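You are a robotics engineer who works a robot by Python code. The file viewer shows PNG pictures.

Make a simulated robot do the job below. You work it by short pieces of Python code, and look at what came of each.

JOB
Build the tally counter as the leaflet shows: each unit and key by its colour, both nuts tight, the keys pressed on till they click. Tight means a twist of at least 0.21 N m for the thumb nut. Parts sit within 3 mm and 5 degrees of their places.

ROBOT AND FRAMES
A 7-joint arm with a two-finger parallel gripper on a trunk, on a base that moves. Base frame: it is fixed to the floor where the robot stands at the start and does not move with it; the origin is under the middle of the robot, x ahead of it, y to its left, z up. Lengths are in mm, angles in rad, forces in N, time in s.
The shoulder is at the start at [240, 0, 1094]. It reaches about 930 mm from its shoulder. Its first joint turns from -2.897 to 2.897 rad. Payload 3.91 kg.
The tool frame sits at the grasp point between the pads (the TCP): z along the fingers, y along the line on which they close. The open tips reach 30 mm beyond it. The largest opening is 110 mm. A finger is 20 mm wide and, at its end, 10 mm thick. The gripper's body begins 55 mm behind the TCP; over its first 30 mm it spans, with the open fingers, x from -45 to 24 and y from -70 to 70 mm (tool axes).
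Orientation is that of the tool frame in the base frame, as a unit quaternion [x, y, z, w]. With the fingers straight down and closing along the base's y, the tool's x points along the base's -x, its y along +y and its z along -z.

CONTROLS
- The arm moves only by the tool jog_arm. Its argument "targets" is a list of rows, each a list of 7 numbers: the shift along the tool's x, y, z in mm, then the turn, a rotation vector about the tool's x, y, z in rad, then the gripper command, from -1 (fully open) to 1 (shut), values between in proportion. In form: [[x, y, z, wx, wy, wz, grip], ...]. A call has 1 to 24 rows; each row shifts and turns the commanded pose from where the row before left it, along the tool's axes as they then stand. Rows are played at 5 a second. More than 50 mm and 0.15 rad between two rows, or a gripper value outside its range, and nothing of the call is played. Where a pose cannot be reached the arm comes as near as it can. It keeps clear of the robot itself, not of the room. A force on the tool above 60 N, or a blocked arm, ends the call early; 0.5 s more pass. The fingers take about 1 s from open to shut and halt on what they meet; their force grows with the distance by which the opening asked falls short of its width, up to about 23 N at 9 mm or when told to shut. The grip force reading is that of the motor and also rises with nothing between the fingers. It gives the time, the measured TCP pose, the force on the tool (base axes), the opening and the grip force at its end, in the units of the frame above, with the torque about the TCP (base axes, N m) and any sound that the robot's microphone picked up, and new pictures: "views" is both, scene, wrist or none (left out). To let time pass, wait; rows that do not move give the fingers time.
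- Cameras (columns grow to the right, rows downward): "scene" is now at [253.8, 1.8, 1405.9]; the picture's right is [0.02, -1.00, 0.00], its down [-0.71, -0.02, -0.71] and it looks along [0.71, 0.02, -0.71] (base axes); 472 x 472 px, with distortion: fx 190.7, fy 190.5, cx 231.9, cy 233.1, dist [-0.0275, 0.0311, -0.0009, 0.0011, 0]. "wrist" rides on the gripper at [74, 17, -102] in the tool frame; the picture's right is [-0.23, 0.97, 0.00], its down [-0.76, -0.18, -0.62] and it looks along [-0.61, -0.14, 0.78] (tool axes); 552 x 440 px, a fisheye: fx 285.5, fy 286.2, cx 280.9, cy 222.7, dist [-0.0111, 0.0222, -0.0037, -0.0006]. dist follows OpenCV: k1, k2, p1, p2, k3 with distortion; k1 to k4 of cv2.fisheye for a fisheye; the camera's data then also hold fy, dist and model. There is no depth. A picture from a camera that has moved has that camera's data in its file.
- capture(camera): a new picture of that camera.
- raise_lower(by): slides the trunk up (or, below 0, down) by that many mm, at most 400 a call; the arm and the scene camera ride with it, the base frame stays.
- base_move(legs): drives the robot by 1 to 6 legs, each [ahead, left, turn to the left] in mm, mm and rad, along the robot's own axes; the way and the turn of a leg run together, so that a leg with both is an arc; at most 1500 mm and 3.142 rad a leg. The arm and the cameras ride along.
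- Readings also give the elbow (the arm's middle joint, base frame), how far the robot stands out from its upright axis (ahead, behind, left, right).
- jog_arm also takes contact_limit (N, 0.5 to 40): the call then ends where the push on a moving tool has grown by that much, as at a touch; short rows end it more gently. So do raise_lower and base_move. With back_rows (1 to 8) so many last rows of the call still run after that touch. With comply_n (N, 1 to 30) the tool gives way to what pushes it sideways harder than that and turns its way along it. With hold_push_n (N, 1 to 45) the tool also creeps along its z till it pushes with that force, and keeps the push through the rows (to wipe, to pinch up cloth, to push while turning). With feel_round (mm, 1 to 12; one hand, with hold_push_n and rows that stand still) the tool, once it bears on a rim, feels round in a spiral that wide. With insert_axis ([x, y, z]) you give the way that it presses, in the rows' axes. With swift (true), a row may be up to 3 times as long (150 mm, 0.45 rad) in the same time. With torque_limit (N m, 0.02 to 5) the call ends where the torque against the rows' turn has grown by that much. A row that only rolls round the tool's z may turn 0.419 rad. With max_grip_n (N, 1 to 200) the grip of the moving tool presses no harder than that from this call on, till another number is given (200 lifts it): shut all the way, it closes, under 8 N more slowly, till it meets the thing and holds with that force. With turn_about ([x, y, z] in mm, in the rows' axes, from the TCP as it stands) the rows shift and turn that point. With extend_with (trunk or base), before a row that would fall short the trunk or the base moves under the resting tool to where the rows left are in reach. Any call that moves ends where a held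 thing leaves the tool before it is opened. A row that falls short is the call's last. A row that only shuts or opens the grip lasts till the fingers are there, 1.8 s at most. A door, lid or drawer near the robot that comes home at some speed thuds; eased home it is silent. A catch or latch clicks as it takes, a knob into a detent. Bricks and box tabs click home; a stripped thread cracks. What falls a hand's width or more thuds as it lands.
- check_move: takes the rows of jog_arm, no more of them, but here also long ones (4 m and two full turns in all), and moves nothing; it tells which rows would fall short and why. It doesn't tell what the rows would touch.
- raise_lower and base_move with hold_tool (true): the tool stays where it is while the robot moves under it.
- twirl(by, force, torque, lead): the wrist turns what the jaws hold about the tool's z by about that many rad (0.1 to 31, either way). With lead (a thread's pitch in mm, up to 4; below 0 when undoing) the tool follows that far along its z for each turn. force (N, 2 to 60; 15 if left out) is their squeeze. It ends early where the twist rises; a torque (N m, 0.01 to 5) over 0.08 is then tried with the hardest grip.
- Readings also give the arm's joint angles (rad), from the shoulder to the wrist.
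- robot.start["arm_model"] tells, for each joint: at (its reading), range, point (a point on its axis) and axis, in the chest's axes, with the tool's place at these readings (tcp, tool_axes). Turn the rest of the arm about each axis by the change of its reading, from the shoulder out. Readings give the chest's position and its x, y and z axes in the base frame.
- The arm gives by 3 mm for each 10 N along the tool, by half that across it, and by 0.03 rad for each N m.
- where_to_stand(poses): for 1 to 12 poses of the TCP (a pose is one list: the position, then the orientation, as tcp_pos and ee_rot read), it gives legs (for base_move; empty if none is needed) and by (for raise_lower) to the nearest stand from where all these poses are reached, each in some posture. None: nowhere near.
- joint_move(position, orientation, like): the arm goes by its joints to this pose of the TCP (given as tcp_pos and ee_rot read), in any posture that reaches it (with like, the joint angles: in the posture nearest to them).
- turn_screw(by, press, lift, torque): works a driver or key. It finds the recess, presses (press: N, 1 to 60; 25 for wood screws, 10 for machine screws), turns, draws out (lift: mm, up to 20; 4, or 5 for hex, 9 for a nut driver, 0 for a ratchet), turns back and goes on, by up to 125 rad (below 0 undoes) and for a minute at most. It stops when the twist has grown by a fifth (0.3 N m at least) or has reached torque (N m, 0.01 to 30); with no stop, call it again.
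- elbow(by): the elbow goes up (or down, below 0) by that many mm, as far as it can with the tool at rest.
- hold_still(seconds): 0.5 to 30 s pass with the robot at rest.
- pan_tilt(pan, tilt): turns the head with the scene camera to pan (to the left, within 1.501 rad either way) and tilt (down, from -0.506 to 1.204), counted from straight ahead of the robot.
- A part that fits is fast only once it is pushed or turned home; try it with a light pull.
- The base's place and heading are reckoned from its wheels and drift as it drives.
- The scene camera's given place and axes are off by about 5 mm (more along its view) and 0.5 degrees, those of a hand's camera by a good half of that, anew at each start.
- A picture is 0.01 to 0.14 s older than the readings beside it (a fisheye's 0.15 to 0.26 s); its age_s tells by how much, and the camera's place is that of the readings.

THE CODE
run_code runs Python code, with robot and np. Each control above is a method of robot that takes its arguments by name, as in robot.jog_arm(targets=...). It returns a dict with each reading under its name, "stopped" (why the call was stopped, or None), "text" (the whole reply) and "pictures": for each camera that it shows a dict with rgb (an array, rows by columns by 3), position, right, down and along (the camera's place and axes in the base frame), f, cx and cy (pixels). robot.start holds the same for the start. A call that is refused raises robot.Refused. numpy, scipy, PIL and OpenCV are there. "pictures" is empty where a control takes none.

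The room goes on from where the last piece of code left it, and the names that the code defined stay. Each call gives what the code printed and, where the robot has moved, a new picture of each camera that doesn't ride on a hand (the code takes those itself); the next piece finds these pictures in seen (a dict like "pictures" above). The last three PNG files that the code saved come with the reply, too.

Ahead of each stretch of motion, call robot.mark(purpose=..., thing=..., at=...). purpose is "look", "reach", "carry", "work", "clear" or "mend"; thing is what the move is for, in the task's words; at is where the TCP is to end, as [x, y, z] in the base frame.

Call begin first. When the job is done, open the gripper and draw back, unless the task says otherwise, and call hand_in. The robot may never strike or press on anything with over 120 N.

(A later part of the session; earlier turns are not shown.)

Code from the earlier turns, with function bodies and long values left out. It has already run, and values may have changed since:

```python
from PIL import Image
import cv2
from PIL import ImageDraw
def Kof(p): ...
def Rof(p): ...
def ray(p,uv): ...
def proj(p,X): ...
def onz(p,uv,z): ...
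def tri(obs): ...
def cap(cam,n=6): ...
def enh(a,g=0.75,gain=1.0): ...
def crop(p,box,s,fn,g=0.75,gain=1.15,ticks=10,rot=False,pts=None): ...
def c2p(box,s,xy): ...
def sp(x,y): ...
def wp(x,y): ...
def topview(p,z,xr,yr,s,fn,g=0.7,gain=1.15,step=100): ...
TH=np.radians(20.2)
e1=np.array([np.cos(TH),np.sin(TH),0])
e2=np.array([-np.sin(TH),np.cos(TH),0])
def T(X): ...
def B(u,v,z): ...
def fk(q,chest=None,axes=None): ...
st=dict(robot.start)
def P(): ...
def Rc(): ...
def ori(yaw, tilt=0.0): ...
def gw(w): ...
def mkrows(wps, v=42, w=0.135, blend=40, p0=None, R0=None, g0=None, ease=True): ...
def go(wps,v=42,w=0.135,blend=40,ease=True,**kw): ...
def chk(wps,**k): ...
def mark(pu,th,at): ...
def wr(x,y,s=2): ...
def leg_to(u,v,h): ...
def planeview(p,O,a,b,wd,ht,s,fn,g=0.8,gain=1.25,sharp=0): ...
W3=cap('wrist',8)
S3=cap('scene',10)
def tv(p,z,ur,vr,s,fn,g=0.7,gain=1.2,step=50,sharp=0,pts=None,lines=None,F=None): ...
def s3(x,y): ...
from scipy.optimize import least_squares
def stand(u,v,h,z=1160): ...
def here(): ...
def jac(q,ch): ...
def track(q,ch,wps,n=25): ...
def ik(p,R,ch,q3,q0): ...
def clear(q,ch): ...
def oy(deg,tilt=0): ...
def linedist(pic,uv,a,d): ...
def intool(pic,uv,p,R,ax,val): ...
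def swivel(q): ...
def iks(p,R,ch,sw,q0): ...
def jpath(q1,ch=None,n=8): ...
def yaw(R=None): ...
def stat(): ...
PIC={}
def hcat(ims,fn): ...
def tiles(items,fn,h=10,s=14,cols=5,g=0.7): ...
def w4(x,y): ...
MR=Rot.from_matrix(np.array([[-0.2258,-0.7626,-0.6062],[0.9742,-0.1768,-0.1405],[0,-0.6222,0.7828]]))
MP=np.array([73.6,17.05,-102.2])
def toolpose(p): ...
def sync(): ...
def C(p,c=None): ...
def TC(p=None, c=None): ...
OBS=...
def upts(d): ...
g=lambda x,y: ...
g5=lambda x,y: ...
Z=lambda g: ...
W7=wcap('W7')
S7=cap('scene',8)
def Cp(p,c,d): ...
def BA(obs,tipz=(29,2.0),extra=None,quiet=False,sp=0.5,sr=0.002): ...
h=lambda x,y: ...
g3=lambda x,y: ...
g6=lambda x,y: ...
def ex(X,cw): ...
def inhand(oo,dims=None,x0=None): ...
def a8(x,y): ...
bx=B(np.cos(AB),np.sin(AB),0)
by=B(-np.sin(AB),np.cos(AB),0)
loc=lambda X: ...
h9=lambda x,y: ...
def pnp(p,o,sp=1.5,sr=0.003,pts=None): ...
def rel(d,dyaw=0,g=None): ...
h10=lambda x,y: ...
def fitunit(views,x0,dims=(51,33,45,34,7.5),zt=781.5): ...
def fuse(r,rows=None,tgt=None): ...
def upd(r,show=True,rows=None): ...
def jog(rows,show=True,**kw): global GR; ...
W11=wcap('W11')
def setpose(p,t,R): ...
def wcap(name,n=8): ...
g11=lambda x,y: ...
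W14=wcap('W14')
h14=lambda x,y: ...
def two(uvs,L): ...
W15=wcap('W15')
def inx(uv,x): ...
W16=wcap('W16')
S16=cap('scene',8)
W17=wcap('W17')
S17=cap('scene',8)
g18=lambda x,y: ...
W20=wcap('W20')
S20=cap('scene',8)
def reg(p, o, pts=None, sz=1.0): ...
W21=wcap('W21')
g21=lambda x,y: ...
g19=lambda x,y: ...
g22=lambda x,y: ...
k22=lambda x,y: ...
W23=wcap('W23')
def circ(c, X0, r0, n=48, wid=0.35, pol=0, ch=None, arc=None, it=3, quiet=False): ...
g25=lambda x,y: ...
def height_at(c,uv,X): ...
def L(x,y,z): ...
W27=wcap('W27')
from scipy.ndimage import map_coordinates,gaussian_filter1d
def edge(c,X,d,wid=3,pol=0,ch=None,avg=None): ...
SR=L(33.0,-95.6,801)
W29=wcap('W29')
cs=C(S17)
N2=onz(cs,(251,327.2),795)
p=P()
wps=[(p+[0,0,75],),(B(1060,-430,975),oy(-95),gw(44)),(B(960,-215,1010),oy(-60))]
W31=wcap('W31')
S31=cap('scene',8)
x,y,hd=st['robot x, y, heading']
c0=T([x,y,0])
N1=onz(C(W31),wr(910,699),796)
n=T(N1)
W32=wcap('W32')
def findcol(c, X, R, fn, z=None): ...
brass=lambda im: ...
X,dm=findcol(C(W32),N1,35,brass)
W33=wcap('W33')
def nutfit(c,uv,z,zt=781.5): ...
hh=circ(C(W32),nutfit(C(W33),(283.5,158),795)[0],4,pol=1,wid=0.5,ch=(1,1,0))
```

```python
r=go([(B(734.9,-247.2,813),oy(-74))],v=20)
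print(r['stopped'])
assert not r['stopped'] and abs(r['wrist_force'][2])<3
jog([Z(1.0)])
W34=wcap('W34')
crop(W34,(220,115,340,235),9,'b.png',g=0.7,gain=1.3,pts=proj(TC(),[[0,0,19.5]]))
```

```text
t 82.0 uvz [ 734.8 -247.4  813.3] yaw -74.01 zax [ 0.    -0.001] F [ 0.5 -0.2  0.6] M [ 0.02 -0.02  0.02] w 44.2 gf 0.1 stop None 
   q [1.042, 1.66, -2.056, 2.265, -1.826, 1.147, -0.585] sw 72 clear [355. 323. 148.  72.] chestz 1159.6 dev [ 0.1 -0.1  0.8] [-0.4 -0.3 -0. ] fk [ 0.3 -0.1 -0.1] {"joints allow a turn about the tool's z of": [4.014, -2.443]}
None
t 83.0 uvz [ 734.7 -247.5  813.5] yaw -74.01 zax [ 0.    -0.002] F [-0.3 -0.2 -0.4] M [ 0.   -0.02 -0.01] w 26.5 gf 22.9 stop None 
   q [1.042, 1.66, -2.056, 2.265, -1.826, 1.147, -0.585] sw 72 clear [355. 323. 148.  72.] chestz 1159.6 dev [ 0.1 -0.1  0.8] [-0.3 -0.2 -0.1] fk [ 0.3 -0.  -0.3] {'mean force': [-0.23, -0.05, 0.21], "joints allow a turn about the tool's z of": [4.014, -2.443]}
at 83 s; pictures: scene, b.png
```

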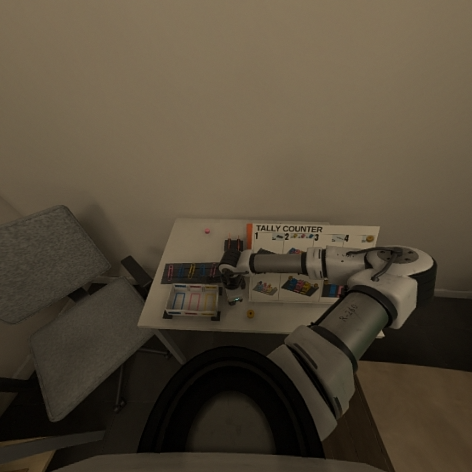

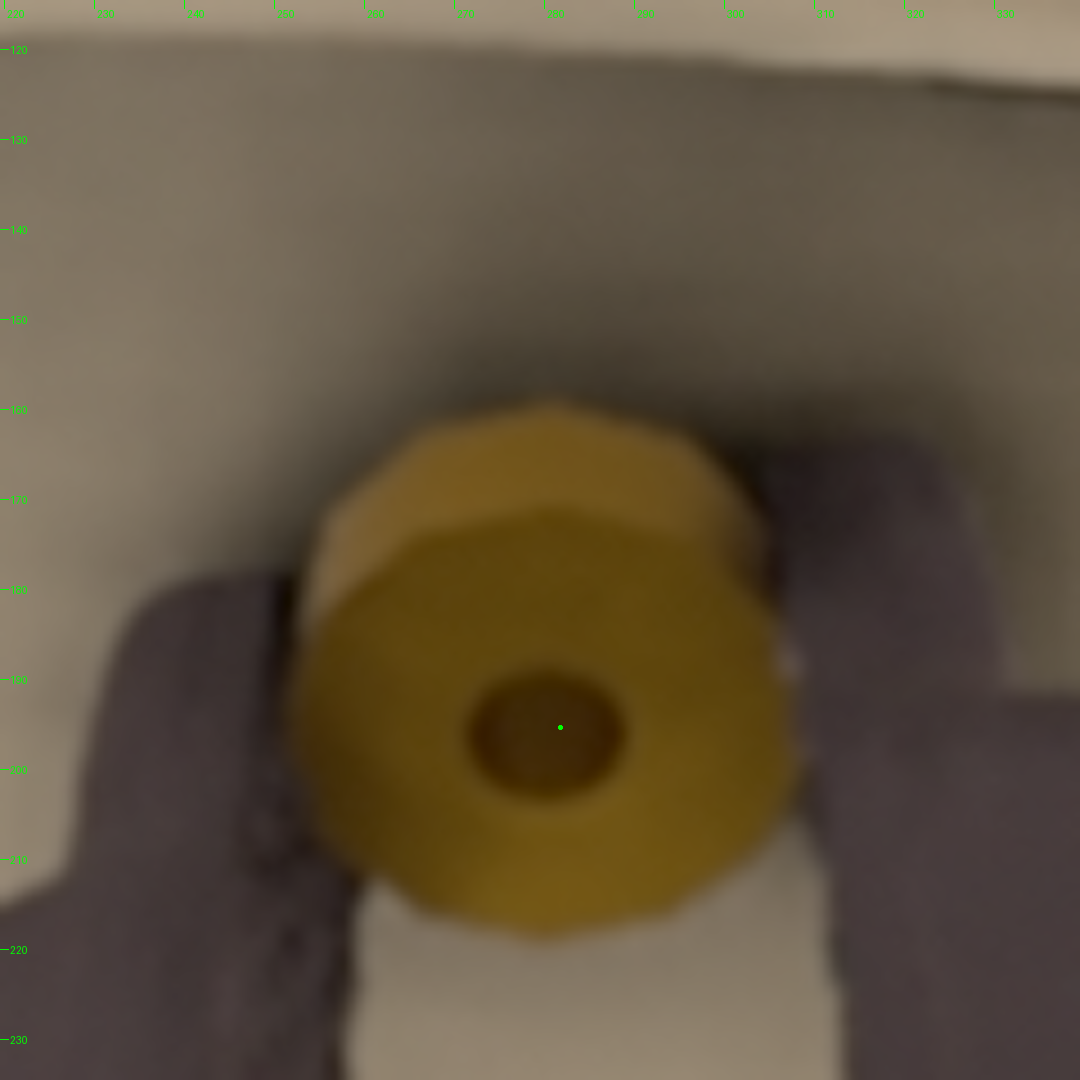

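```python
mark('carry','first thumb nut',SR+[0,0,48])
p=P()
go([(p+[0,0,85],),(B(775,-220,1010),oy(-60))],blend=35)
assert not st['stopped']
r=upd(robot.base_move(legs=[[250,0,0]]))
W35=wcap('W35')
crop(W35,(0,0,552,440),2,'a.png',rot=True)
import PIL.ImageDraw
im=Image.new('RGB',(1200,700),'white'); d=ImageDraw.Draw(im)
for i,(n,v) in enumerate([('W7',-560),('W8',-560),('W13',-540),('W15',-540),('W21',-560),('W22',-540),('W27',-560),('W28',-560),('W29',-560)]):
    c=C(PIC[n]); us=np.arange(1180,1240,0.1); uv=proj(c,np.array([B(u,v,781.5) for u in us])); val=map_coordinates(c['rgb'].mean(2),[uv[:,1],uv[:,0]],order=1)
    gq=gaussian_filter1d(val,6,order=1); a=us[gq.argmin()]; b=us[gq.argmax()]; cu=T(c['position'])
    print(n,round(a,1),round(b,1),'gap',round(b-a,1),'tan',round((b-cu[0])/(cu[2]-781.5),3))
print('skirting',T(onz(C(W20),np.array([wr(20,755),wr(130,803),wr(255,848)]),0)),'table',T(onz(C(W16),wr(213,508),781.5)))
ph=SR+18*by; ph[2]=895; q1=iks(ph,oy(-58),here(),54,[1.3,1.8,-2.1,1.3,-1.2,1.1,-2.2]); jpath(q1)
```

```text
t 84.8 uvz [ 775.6 -219.1 1009.8] yaw -59.99 zax [ 0.001 -0.004] F [-0.9 -0.6 -1. ] M [ 0.    0.01 -0.01] w 26.5 gf 23.2 stop None 
   q [1.044, 1.899, -1.573, 2.206, -1.306, 1.381, -0.949] sw 73 clear [407. 382. 233. 131.] chestz 1159.4 dev [1.1 0.6 0.7] [-0.5  0.2 -0.9] fk [ 0.2 -0.   0.3] {"joints allow a turn about the tool's z of": [4.014, -2.094]}
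t 87.0 uvz [1026.6 -216.8 1009. ] yaw -60.17 zax [-0.001 -0.006] F [-0.7 -0.6 -1. ] M [ 0.01 -0.01 -0.03] w 26.5 gf 23.0 stop None 
   q [1.045, 1.899, -1.574, 2.208, -1.307, 1.379, -0.948] sw 73 clear [240. 240. 212. 158.] chestz 1158.8 dev [-0.7  0.2  0.6] [ 0.7 -0.2 -0.6] fk [ 0.4  0.9 -0.2] {}
W7 1194.1 1201.7 gap 7.6 tan 0.473
W8 1195.3 1199.1 gap 3.8 tan 0.627
W13 1195.4 1202.7 gap 7.3 tan 0.447
W15 1195.6 1199.8 gap 4.2 tan 0.598
W21 1213.1 1203.8 gap -9.3 tan 0.361
W22 1237.1 1201.7 gap -35.4 tan 0.456
W27 1195.5 1204.9 gap 9.4 tan 0.386
W28 1194.6 1206.5 gap 11.9 tan 0.319
W29 1195.6 1205.1 gap 9.5 tan 0.358
skirting [[ 1188.638 -1932.464     0.   ]
 [ 1187.139 -1508.69      0.   ]
 [ 1197.584 -1154.359     0.   ]] table [1195.928 -769.435  781.5  ]
[ 1.045  1.899 -1.574  2.208 -1.307  1.379 -0.948] tcp [1027. -216. 1009.] tilt 0 elb [ 850. -524. 1275.] [240. 240. 212. 158.] 73
[ 1.076  1.894 -1.645  2.098 -1.282  1.347 -1.115] tcp [1057. -251.  995.] tilt 2 elb [ 841. -532. 1271.] [243. 238. 210. 169.] 72
[ 1.108  1.889 -1.717  1.988 -1.257  1.314 -1.282] tcp [1083. -292.  979.] tilt 4 elb [ 833. -539. 1266.] [246. 236. 204. 186.] 70
[ 1.139  1.884 -1.788  1.878 -1.232  1.282 -1.448] tcp [1104. -341.  963.] tilt 5 elb [ 824. -546. 1262.] [249. 235. 196. 208.] 68
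[ 1.17   1.879 -1.859  1.768 -1.208  1.249 -1.615] tcp [1118. -397.  946.] tilt 6 elb [ 814. -553. 1258.] [252. 235. 187. 223.] 66
[ 1.202  1.874 -1.93   1.658 -1.183  1.217 -1.782] tcp [1125. -457.  930.] tilt 5 elb [ 804. -559. 1254.] [255. 235. 176. 230.] 63
[ 1.233  1.869 -2.002  1.548 -1.158  1.184 -1.949] tcp [1124. -522.  916.] tilt 4 elb [ 794. -566. 1251.] [259. 236. 165. 228.] 61
[ 1.264  1.865 -2.073  1.438 -1.133  1.152 -2.116] tcp [1114. -590.  904.] tilt 2 elb [ 783. -572. 1247.] [263. 237. 153. 216.] 57
[ 1.296  1.86  -2.144  1.328 -1.108  1.119 -2.282] tcp [1094. -659.  895.] tilt 0 elb [ 772. -577. 1243.] [267. 240. 139. 194.] 54
at 87 s; pictures: scene, a.png
```

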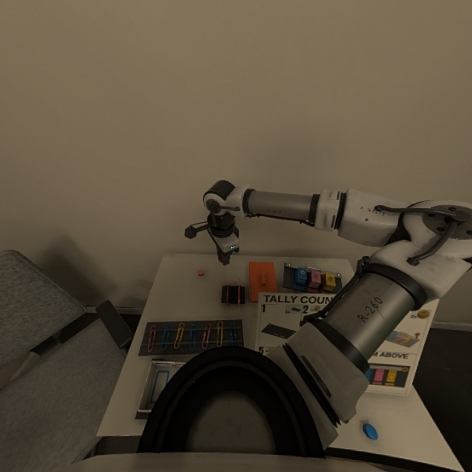

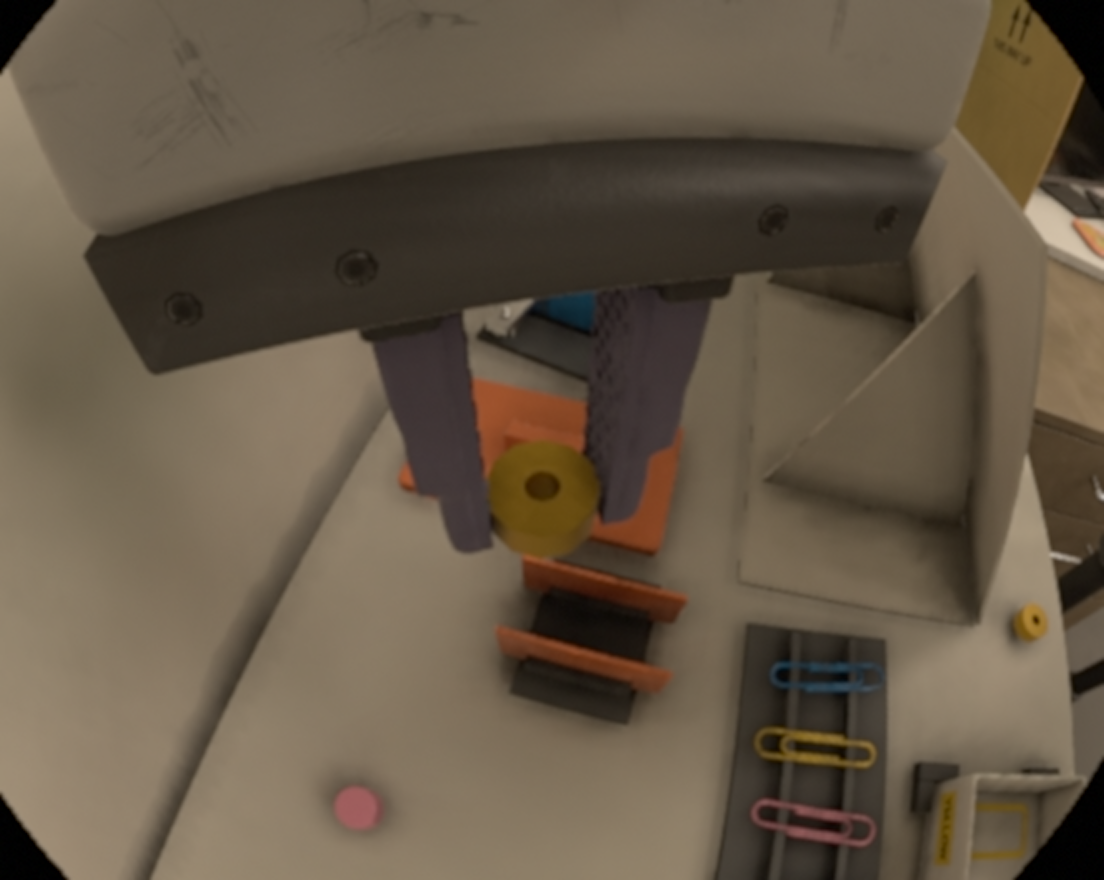

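```python
def jmove(ph,R,sw,q0):
    q1=iks(ph,R,here(),sw,q0)
    return upd(robot.joint_move(position=[float(x) for x in ph],orientation=[float(x) for x in R.as_quat()],like=[float(x) for x in q1]))
print(T(onz(C(W35),wr(357,808),794)),T(onz(C(W31),wr(264,756),794)))
jmove(ph,oy(-58),54,q1)
W36=wcap('W36')
crop(W36,(0,0,552,440),2,'a.png',rot=True)
crop(W36,(220,100,360,235),8,'b.png',g=0.7,gain=1.3)
```

```text
[1096.307 -115.719  794.   ] [1092.685 -115.083  794.   ]
t 89.1 uvz [1094.5 -659.8  894.4] yaw -57.96 zax [-0.003 -0.003] F [-0.8  0.3  0.5] M [ 0.02 -0.04 -0.03] w 26.5 gf 23.0 stop None 
   q [1.3, 1.845, -2.121, 1.325, -1.134, 1.138, -2.272] sw 56 clear [265. 236. 138. 196.] chestz 1158.4 dev [-0.2  0.1  0.1] [ 0.2 -0.1 -0.1] fk [1.2 2.1 0.3] {}
at 89 s; pictures: scene, a.png, b.png
```

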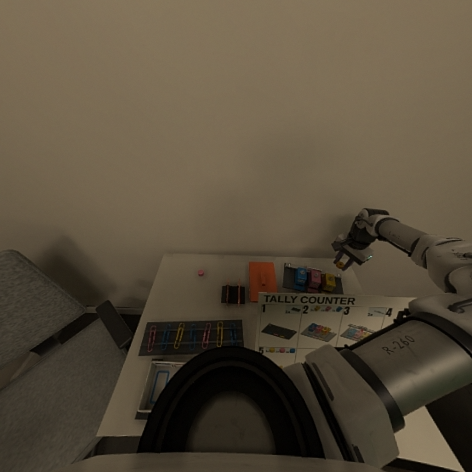

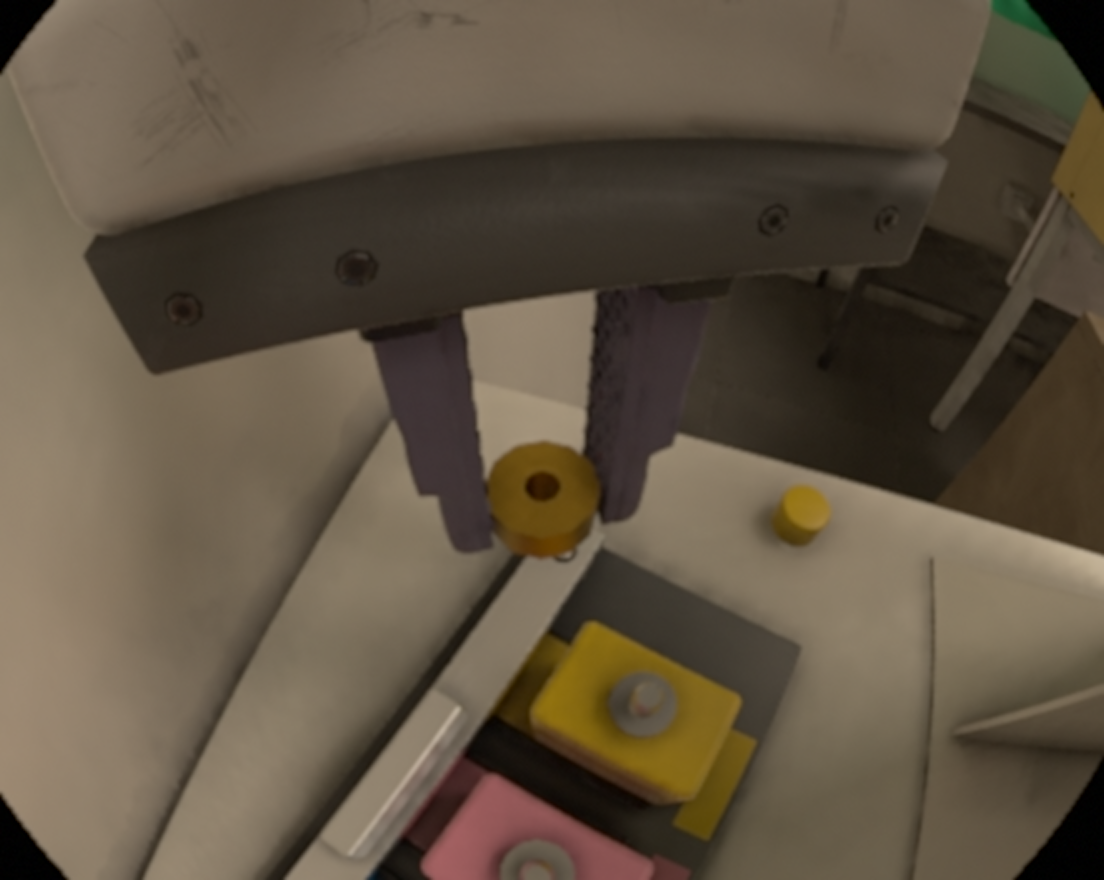

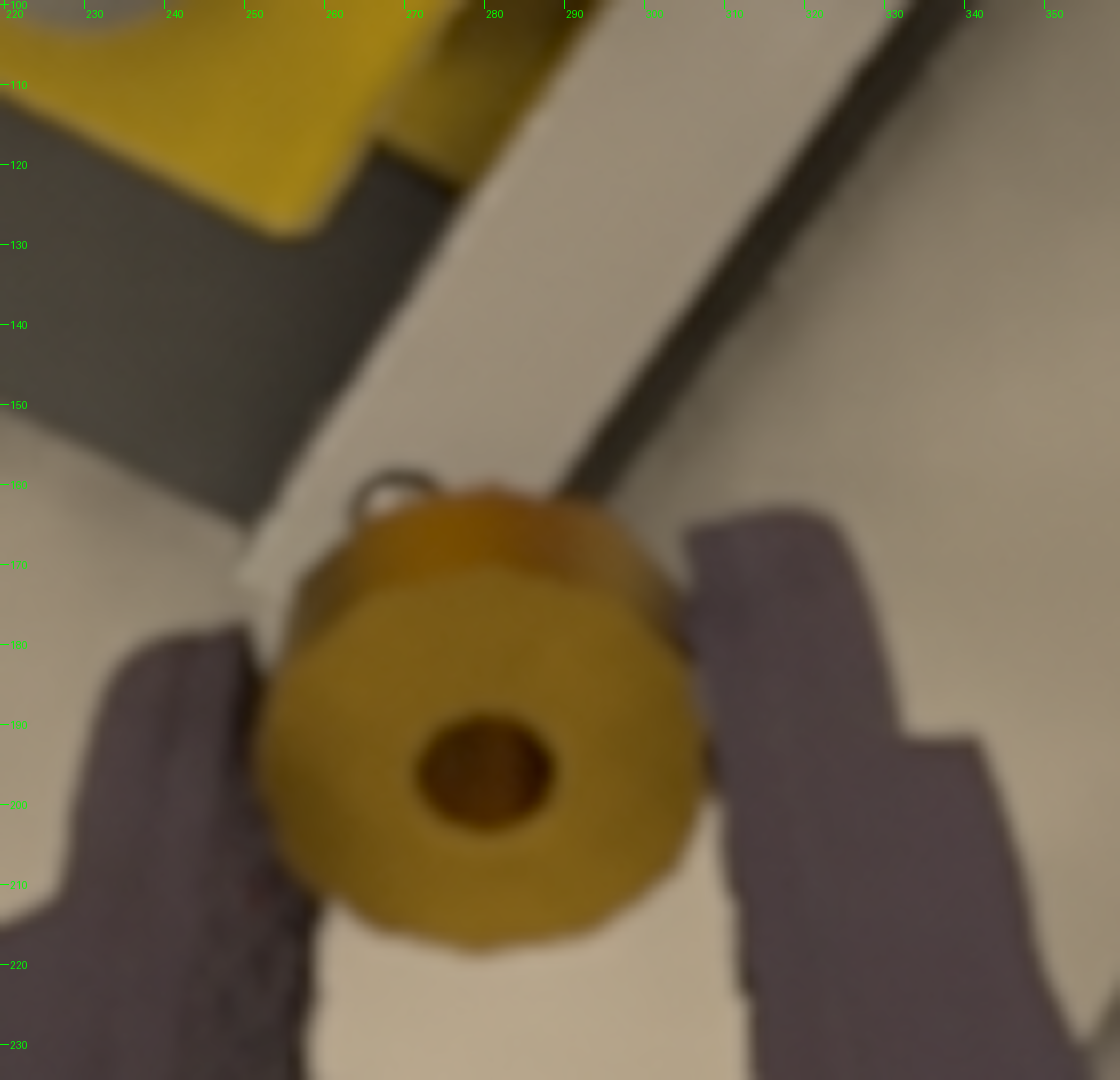

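```python
c=C(W36); g36=lambda x,y:c2p((220,100),8,(x,y))
FR=onz(c,wr(802,647),793); print('FR',loc(FR),'edge',loc(onz(c,g36(250,527),793)),'label',loc(onz(c,wr(758,739),793.3)),loc(onz(c,wr(708,841),793.3)),loc(onz(c,wr(671,822),793.3)))
print('right edge',[round(-112+edge(c,L(x,-112,793),by,wid=6,pol=-1,avg=2*bx),2) for x in (-50,-30,-10,10)],'front edge',[round(-61+edge(c,L(-61,y,793),bx,wid=5,pol=-1,avg=2*by),2) for y in (-105,-90,-80,-26)])
for z in (807,809):
    print(z,'bar edges',[round(26+edge(c,L(26,y,z),bx,wid=5,pol=1,avg=2*by),2) for y in (-95,-80,-40)],[round(46+edge(c,L(46,y,z),bx,wid=4,pol=-1,avg=2*by),2) for y in (-85,-60,-40)])
    E=onz(c,np.array([g36(350,520),g36(362,484),g36(400,467),g36(437,478)]),z); s=least_squares(lambda x:np.hypot(E[:,0]-x[0],E[:,1]-x[1])-4.5,E.mean(0)[:2]-3*by[:2]); print(' hole',loc(np.r_[s.x,0]),s.fun)
yc=circ(c,onz(c,wr(644,705),843),9,wid=0.2,pol=1,ch=(1,0,-1)); print('ycollar',loc(yc[0]),yc[1:3])
t_=TC(W36)
for z in (18.5,20): hh=circ(t_,onz(t_,g36(486,772),z),4.2,pol=1,wid=0.25,ch=(1,1,0)); print('nut in hand',hh[0],hh[1],onz(t_,g36(490,478),z+12))
print('ykey',T(circ(c,onz(c,wr(805,508),795),11,wid=0.2,pol=-1,ch=(1,0,-1))[0]))
```

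```text
FR [ -63.1 -113.2] edge [  25.7 -112.9] label [-60.6 -72.7] [-60.4 -32.4] [-45.7 -32.9]
right edge [np.float64(-113.6), np.float64(-113.7), np.float64(-113.7), np.float64(-113.5)] front edge [np.float64(-63.33), np.float64(-63.17), np.float64(-63.17), np.float64(-65.42)]
807 bar edges [np.float64(24.25), np.float64(24.5), np.float64(24.75)] [np.float64(45.07), np.float64(45.13), np.float64(45.13)]
 hole [ 34.4 -97.4] [ 0.222 -0.089 -0.052  0.211]
809 bar edges [np.float64(23.92), np.float64(24.17), np.float64(24.42)] [np.float64(44.47), np.float64(44.53), np.float64(44.53)]
 hole [ 34.  -96.5] [ 0.19  -0.08  -0.045  0.179]
ycollar [-14.6 -52.5] (np.float64(9.079540744865849), np.float64(0.0452243972467512))
nut in hand [ 0.275 -0.714 18.5  ] 4.242484247098538 [14.142  2.808 30.5  ]
nut in hand [-0.675 -0.944 20.   ] 4.297805385987246 [13.439  2.64  32.   ]
ykey [ 996.976 -735.603  795.   ]
at 89 s; pictures: none, as the robot has not moved
```

```python
SR=L(33.9,-97.4,801); Rn=oy(-58); nh=np.array([0.7,-0.55,0]); pt=SR-Rn.apply(nh); pt[2]=857
go([([pt[0],pt[1],880],Rn),(pt,)],v=20,blend=10)
W37=wcap('W37')
c=C(W37)
def plate_R(c):
    r_=[round(-113+edge(c,L(x,-113,793),by,wid=4,pol=-1,avg=2*bx),2) for x in (-55,-40,-25)]; f_=[round(-63+edge(c,L(-63,y,793),bx,wid=4,pol=-1,avg=2*by),2) for y in (-108,-100,-92)]
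    print('right edge',r_,'front edge',f_)
plate_R(c)
yc=circ(c,L(-14.6,-52.5,843),9,wid=0.25,pol=1,ch=(1,0,-1)); print('ycollar',loc(yc[0]),yc[1:3],'tcp',loc(P()))
print('bar edges',[round(24+edge(c,L(24,y,808),bx,wid=3,pol=1,avg=2*by),2) for y in (-80,-60,-40)],[round(45+edge(c,L(45,y,808),bx,wid=3,pol=-1,avg=2*by),2) for y in (-85,-60,-40)])
crop(W37,(0,0,552,440),2,'a.png',rot=True)
```

```text
t 90.2 uvz [1091.9 -677.9  856.9] yaw -58.0 zax [ 0.001 -0.   ] F [-0.9 -0.2 -1.2] M [-0.   -0.03 -0.02] w 26.5 gf 23.0 stop None 
   q [1.293, 1.766, -2.147, 1.251, -1.164, 1.105, -2.318] sw 56 clear [244. 210. 105. 192.] chestz 1158.5 dev [-0.5  0.6 -0.4] [1.  0.6 0.1] fk [ 0.3  2.  -0.8] {"joints allow a turn about the tool's z of": [5.411, -0.698]}
right edge [np.float64(-112.13), np.float64(-112.0), np.float64(-112.07)] front edge [np.float64(-62.73), np.float64(-62.8), np.float64(-62.67)]
ycollar [-14.3 -51.3] (np.float64(8.90147396979361), np.float64(0.04969720452171522)) tcp [ 34.9 -96.7]
bar edges [np.float64(24.25), np.float64(24.25), np.float64(24.65)] [np.float64(44.3), np.float64(44.35), np.float64(44.45)]
at 90 s; pictures: scene, a.png
```

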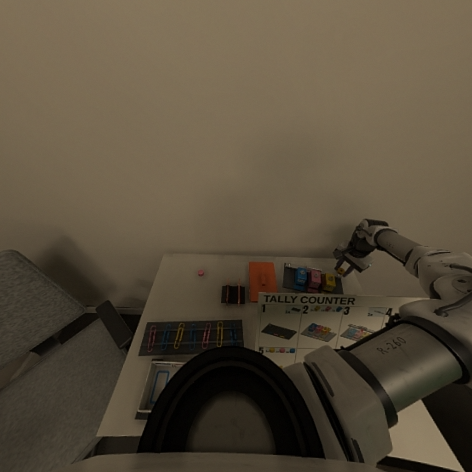

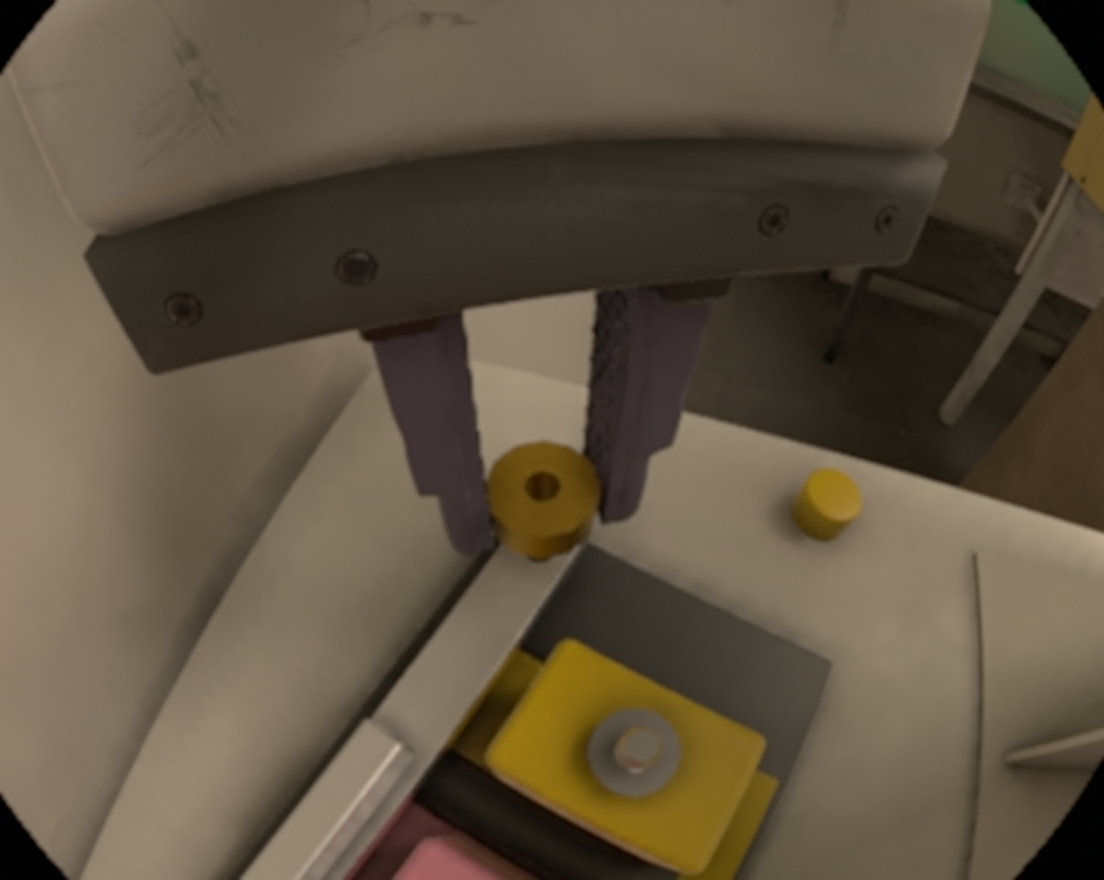

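```python
r=jog([rel(0.1*bx+0.4*by+[0,0,-2.5]),rel([0,0,-2.5])]+[rel([0,0,-1.5])]*10,contact_limit=4)
W38=wcap('W38')
crop(W38,(220,115,340,235),9,'b.png',g=0.7,gain=1.3)
print(loc(P()))
```

```text
t 92.1 uvz [1092.5 -677.3  850.2] yaw -58.11 zax [ 0.003 -0.001] F [ 0.7 -0.5  0.7] M [-0.03  0.04  0.  ] w 26.5 gf 22.8 stop stopped in row 7: the force on the tool changed by as much as was asked; the commanded pose now lies on the row's line, as far along as the tool got 
   q [1.288, 1.754, -2.15, 1.241, -1.171, 1.098, -2.318] sw 57 clear [239. 206. 101. 193.] chestz 1158.4 dev [0.1 0.5 0.5] [-0.1 -0.5 -0.5] fk [1.1 0.9 0. ] {"joints allow a turn about the tool's z of": [5.411, -0.698]}
[ 35.4 -96. ]
at 92 s; pictures: scene, b.png
```

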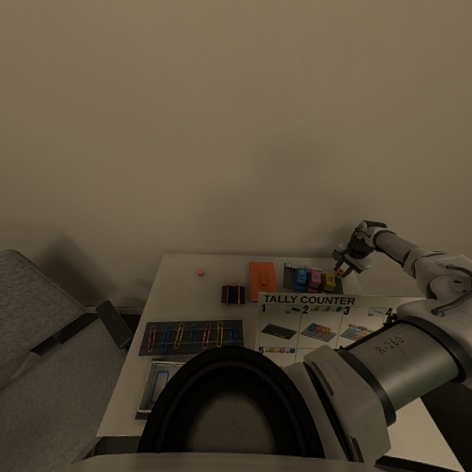

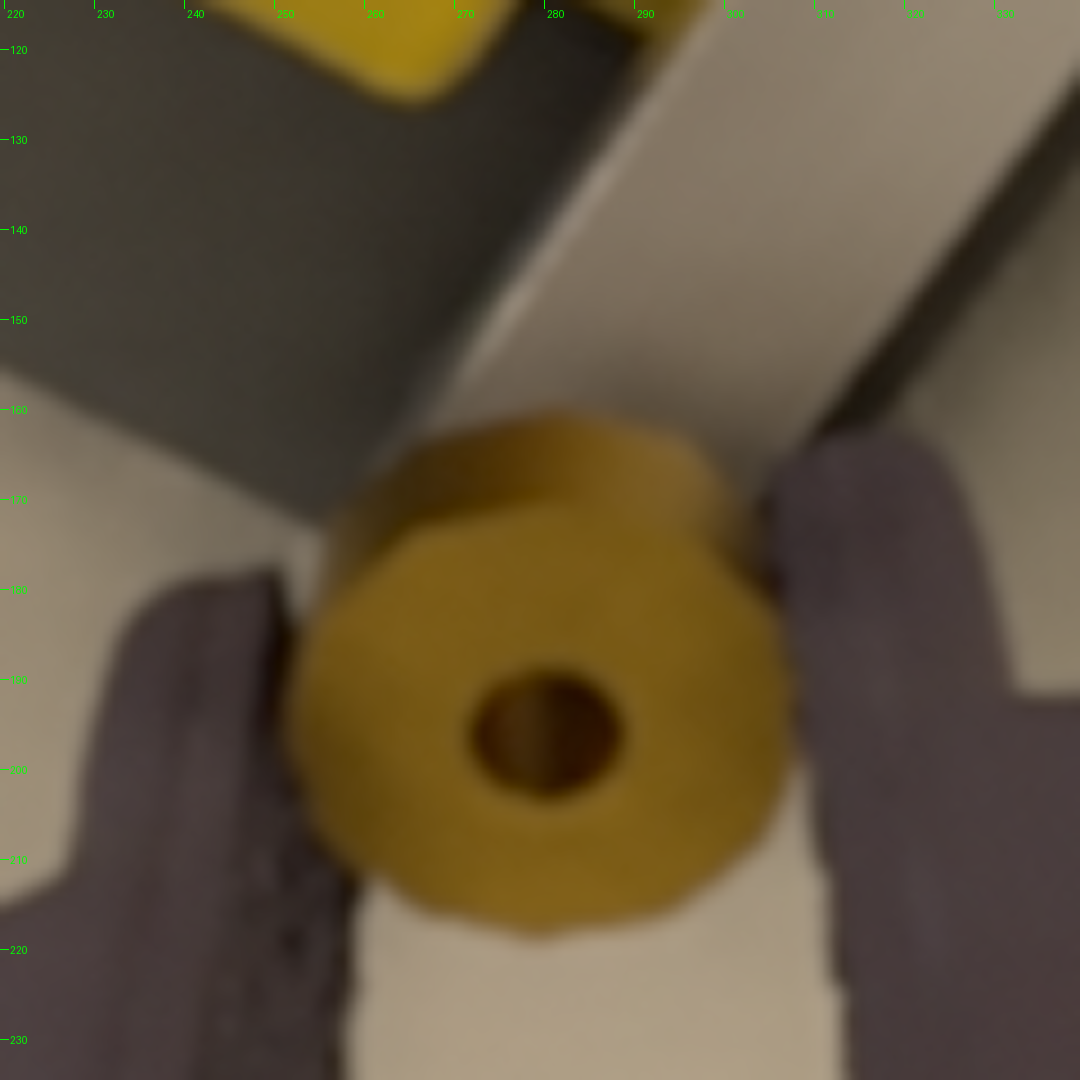

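```python
it=[('W15',W15,h14(1150,350)),('W14',W14,h14(1130,305)),('W23',W23,g22(1285,230)),('W23L',W23,g22(180,575)),('W21L',W21,g21(225,538)),('W11',W11,wr(1038,503)),('W27',W27,g25(583,990)),('W29',W29,(234,18))]
tiles(it,'a.png',h=18,s=10,cols=4)
c=C(W38); plate_R(c)
yc=circ(c,L(-14.6,-52.5,843),9,wid=0.25,pol=1,ch=(1,0,-1)); print('ycollar',loc(yc[0]),yc[1:3],'tcp',loc(P()))
print('bar edges',[round(24+edge(c,L(24,y,808),bx,wid=3,pol=1,avg=2*by),2) for y in (-80,-60,-40)],[round(45+edge(c,L(45,y,808),bx,wid=3,pol=-1,avg=2*by),2) for y in (-85,-60,-40)])
for n in ('W36','W37','W38'):
    c=C(PIC[n]); yc=circ(c,L(-14.6,-52.5,843),9,wid=0.25,pol=1,ch=(1,0,-1)); yk=circ(c,B(997,-735,795),11,wid=0.25,pol=-1,ch=(1,0,-1),arc=[(190,330)])
    OBS.setdefault('_yc',{})[n]=proj(c,yc[0]); OBS.setdefault('_yk',{})[n]=proj(c,yk[0]); print(n,loc(yc[0]),yc[1],loc(yk[0]),yk[1:3])
OBS.pop('_yc');OBS.pop('_yk')
g34=lambda x,y:c2p((220,115),9,(x,y))
V={(15,0):(555,505),(-15,0):(410,540),(45,0):(690,540),(195,0):(545,942),(225,0):(420,917),(165,0):(675,915),(-75,0):(280,712),(15,1):(555,400),(-15,1):(420,432),(45,1):(690,435),(-45,1):(322,515)}
def f(x):
    return np.concatenate([proj(TC(),[x[0]+14*np.cos(np.radians(a+x[4])),x[1]+14*np.sin(np.radians(a+x[4])),x[2]+b*x[3]])-g34(*xy) for (a,b),xy in V.items()])
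s=least_squares(f,[0,0,18,12,0]); print(s.x,s.fun.round(1))
```

```text
right edge [np.float64(-111.73), np.float64(-111.8), np.float64(-111.73)] front edge [np.float64(-63.13), np.float64(-63.2), np.float64(-63.07)]
ycollar [-14.3 -50.6] (np.float64(9.00260620105938), np.float64(0.055485139105316605)) tcp [ 35.4 -96. ]
bar edges [np.float64(24.55), np.float64(24.85), np.float64(25.2)] [np.float64(44.65), np.float64(45.0), np.float64(45.05)]
W36 [-14.6 -52.5] 9.074116359460042 [ -44.9 -174.1] (np.float64(11.388551810965518), np.float64(0.06797735475137578))
W37 [-14.3 -51.3] 8.90147396979361 [ -44.6 -172.3] (np.float64(11.275438416314348), np.float64(0.06718124171541362))
W38 [-14.3 -50.6] 9.00260620105938 [ -45.  -172.6] (np.float64(11.486300127595182), np.float64(0.04642531657207449))
[ 2.695 -0.06  14.897 11.091 -0.548] [-0.2 -0.7  0.4 -1.2  0.2 -0.6 -0.2  0.2 -0.2 -0.2 -0.6  0.4  0.4  2.  -0.2  0.3  0.3 -0.  -0.8  0.2  0.9 -0.1]
at 92 s; pictures: a.png
```

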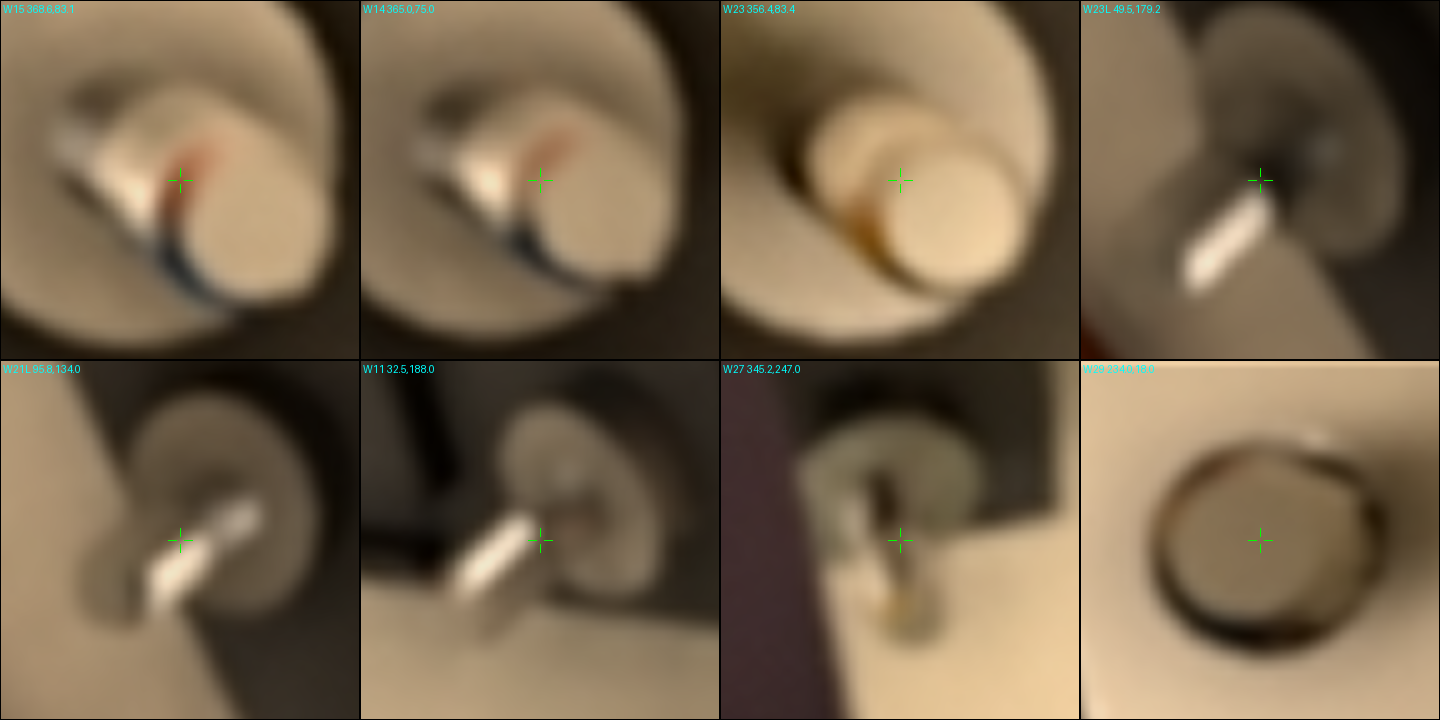

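```python
for z in (791,794,797):
    out=[]
    for W,uv,arc in [(W33,(283.5,158),[(-125,-15)]),(W34,g34(547,735),[(-105,-35)])]:
        c=C(W); hh=circ(c,onz(c,uv,z),4.2,pol=1,wid=0.3,ch=(1,1,0)); X=hh[0]
        aw=X-c['position']; aw[2]=0; aw/=np.linalg.norm(aw); a0=np.arctan2(aw[1],aw[0])
        rr=[14+edge(c,X+14*np.array([np.cos(a),np.sin(a),0]),[np.cos(a),np.sin(a),0],pol=1,ch=(0,0,1)) for a in a0+np.radians(np.arange(-30,30,2.))]
        Xb=X.copy(); Xb[2]=z-12; nb=14+edge(c,Xb-14*aw,-aw,pol=-1,ch=(1,0,-1.3))
        out.append((T(X).round(2),round(hh[1],2),round(np.mean(rr),2),round(nb,2)))
    print(z,out)
# table height near the nut, from the leaflet stand's corner and the mat
tiles([('W32',W32,proj(C(W32),onz(C(W33),wr(563,428),782))),('W33',W33,wr(563,428)),('W34',W34,proj(C(W34),onz(C(W33),wr(563,428),782))),('W32',W32,proj(C(W32),onz(C(W33),(283.5,158),793.5))),
       ('W32',W32,proj(C(W32),onz(C(W33),wr(178,396),782))),('W33',W33,wr(178,396)),('W34',W34,proj(C(W34),onz(C(W33),wr(165,438),785))),('W33',W33,wr(165,438))],'a.png',h=12,s=14,cols=4)
```

```text
791 [(array([ 735.06, -248.6 ,  791.  ]), np.float64(4.38), np.float64(14.13), np.float64(14.1)), (array([ 734.07, -250.15,  791.  ]), np.float64(4.44), np.float64(14.35), np.float64(14.65))]
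794 [(array([ 734.87, -247.2 ,  794.  ]), np.float64(4.3), np.float64(13.88), np.float64(13.75)), (array([ 733.99, -248.18,  794.  ]), np.float64(4.33), np.float64(14.0), np.float64(14.15))]
797 [(array([ 734.67, -245.79,  797.  ]), np.float64(4.22), np.float64(13.63), np.float64(13.45)), (array([ 733.91, -246.22,  797.  ]), np.float64(4.22), np.float64(13.64), np.float64(13.6))]
at 92 s; pictures: a.png
```

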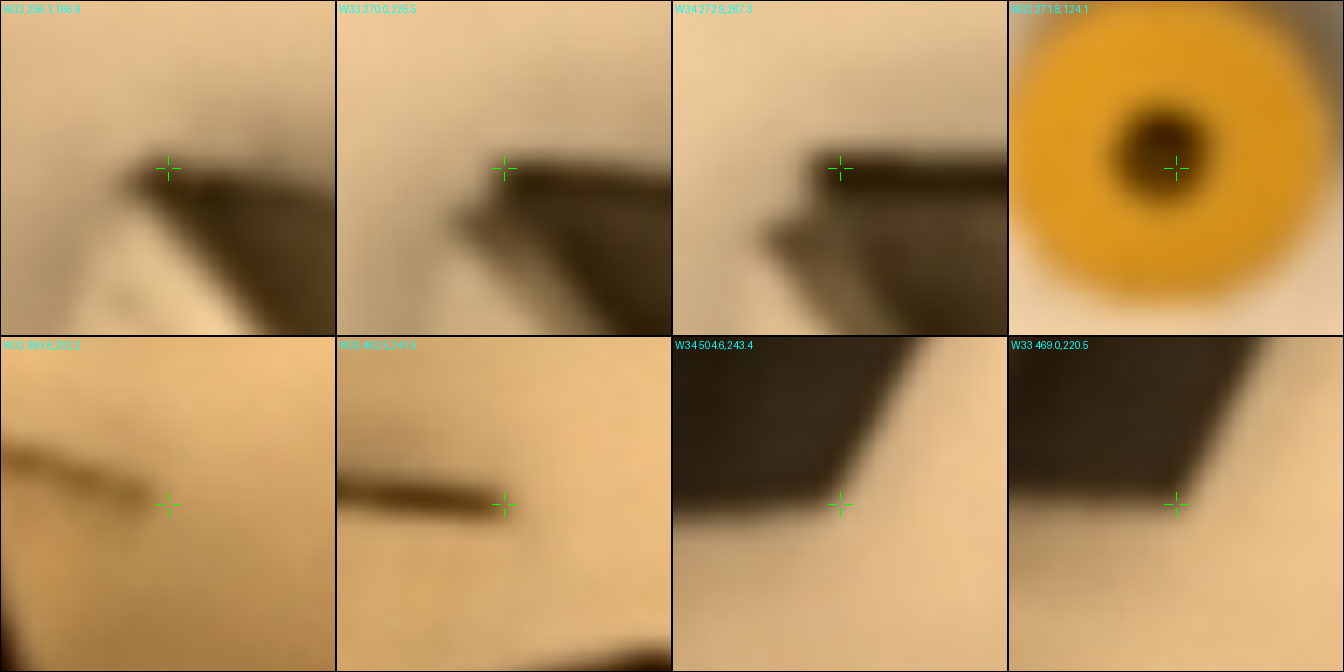

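```python
c=C(W38); print('table back',[round(1196+edge(c,B(1196,v,783),e1,wid=6,pol=-1,avg=3*e2),1) for v in (-600,-640,-680)])
Mx=MR.as_matrix(); box=np.array([MP+Mx@np.array([a*13,b*13,d]) for a in(-1,1) for b in(-1,1) for d in(0,-25)]); print(box.round(),np.hypot(box[:,0],box[:,1]).round())
ims=[]
for S,W in [(S3,W3),(S17,W17),(S16,W16),(S20,W20),(S31,W31),(S7,W7)]:
    t,R=toolpose(W); uv=proj(C(S),t+R.apply(box)); m=uv.mean(0).astype(int)
    crop(S,(m[0]-22,m[1]-22,m[0]+22,m[1]+22),10,'t.png',g=0.55,pts=uv); ims.append(Image.open('t.png').copy())
o_=Image.new('RGB',(1320,880))
for i,im in enumerate(ims): o_.paste(im,(440*(i%3),440*(i//3)))
import os; os.remove('t.png'); o_.save('a.png')
```

```text
table back [np.float64(1195.5), np.float64(1195.4), np.float64(1195.0)]
[[  86.    7.  -94.]
 [ 102.   10. -114.]
 [  67.    2. -110.]
 [  82.    6. -130.]
 [  81.   32.  -94.]
 [  96.   36. -114.]
 [  61.   27. -110.]
 [  76.   31. -130.]] [ 87. 102.  67.  82.  87. 102.  67.  82.]
at 92 s; pictures: a.png
```

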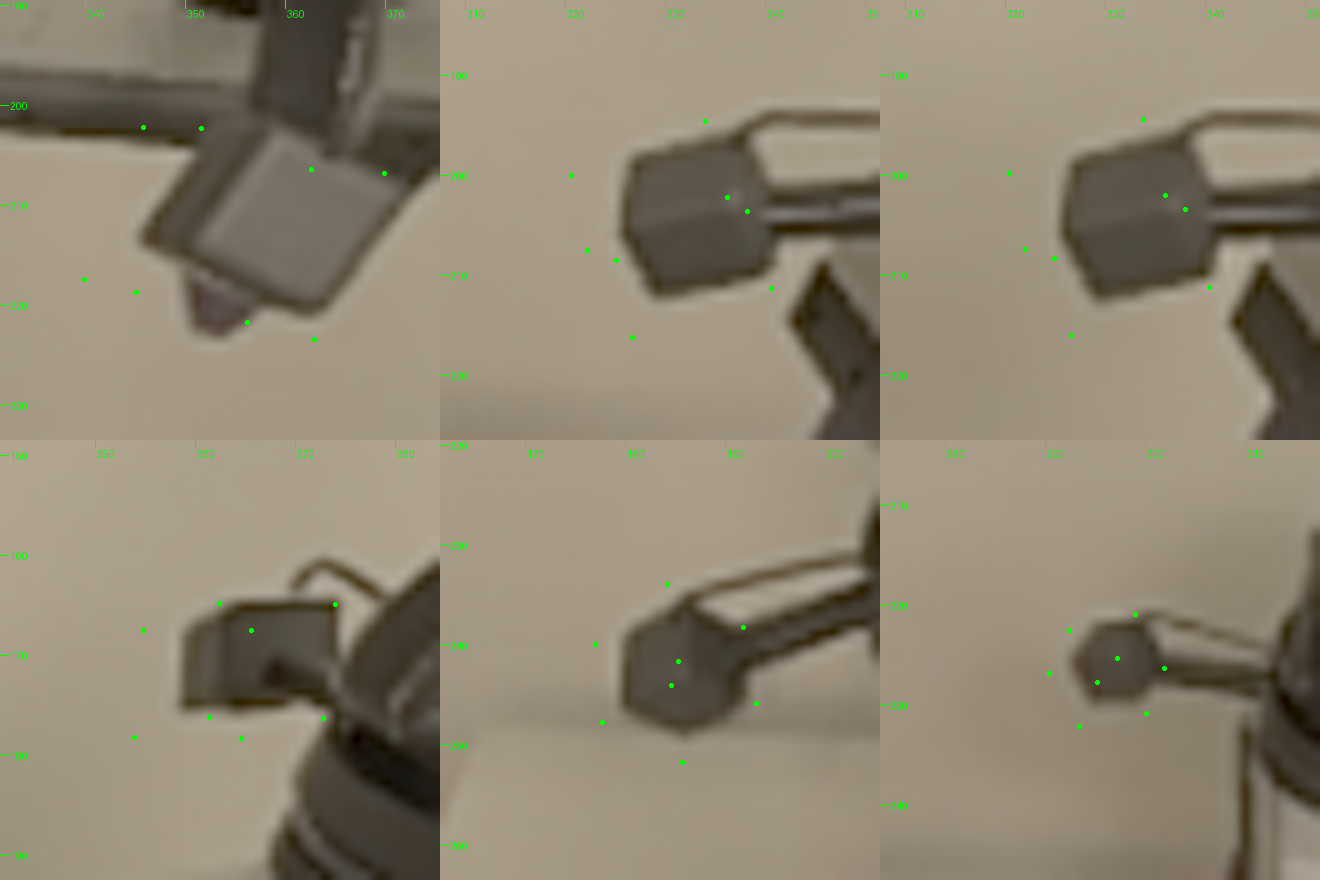

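```python
mark('work','first thumb nut',P()-[0,0,11])
try:
    r=robot.jog_arm(targets=[[0,0,0,0,0,0.39,1]]*6,hold_push_n=5,turn_about=[1.4,-0.4,0],torque_limit=0.15); upd(r)
except robot.Refused as e:
    print('refused',e)
    r=robot.jog_arm(targets=[[0,0,0,0,0,0.146,1]]*16,hold_push_n=5,turn_about=[1.4,-0.4,0],torque_limit=0.15); upd(r)
print(r['text'])
W39=wcap('W39')
crop(W39,(0,0,552,440),2,'a.png',rot=True)
crop(W39,(220,115,340,235),9,'b.png',g=0.7,gain=1.3)
print(loc(P()))
```

```text
t 93.9 uvz [1088.5 -675.5  846.8] yaw 167.66 zax [0.007 0.003] F [-0.1 -0.4 -1. ] M [-0.01 -0.02 -0.02] w 26.5 gf 23.2 stop None 
   q [1.189, 1.876, -2.402, 1.257, -0.902, 0.951, -0.066] sw 41 clear [253. 225. 121. 189.] chestz 1158.4 dev [-0.2  0.3 -0.1] [ 0.2 -0.3  0.1] fk [ 0.9  0.8 -0.3] {"joints allow a turn about the tool's z of": [3.142, -2.967]}
time_s: 93.9
tcp_pos: [1255.1, -258.3, 846.9]
ee_rot: [0.998, 0.069, 0.003, -0.002]
wrist_force: [0.0, -0.4, -1.0]
wrist_torque: [0.0, -0.02, -0.02]
gripper_width: 26.5
grasp_force: 23.2
joint angles: [1.189, 1.876, -2.402, 1.257, -0.902, 0.951, -0.066]
elbow: [946.0, -254.8, 1240.7]
joints allow a turn about the tool's z of: [3.142, -2.967]
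trunk travel left (down, up): [-674.0, 9.0]
robot x, y, heading: [468.9, -95.4, 0.356]
stands out: [774.0, 340.0, 340.0, 490.0]
chest position: [598.4, -46.0, 1158.4]
chest axes: [[0.9355, 0.3534, 0.0], [-0.3534, 0.9355, 0.0001], [0.0, -0.0001, 1.0]]
head pan, tilt: [0.021, 0.785]
[ 31.1 -95.2]
at 94 s; pictures: scene, a.png, b.png
```

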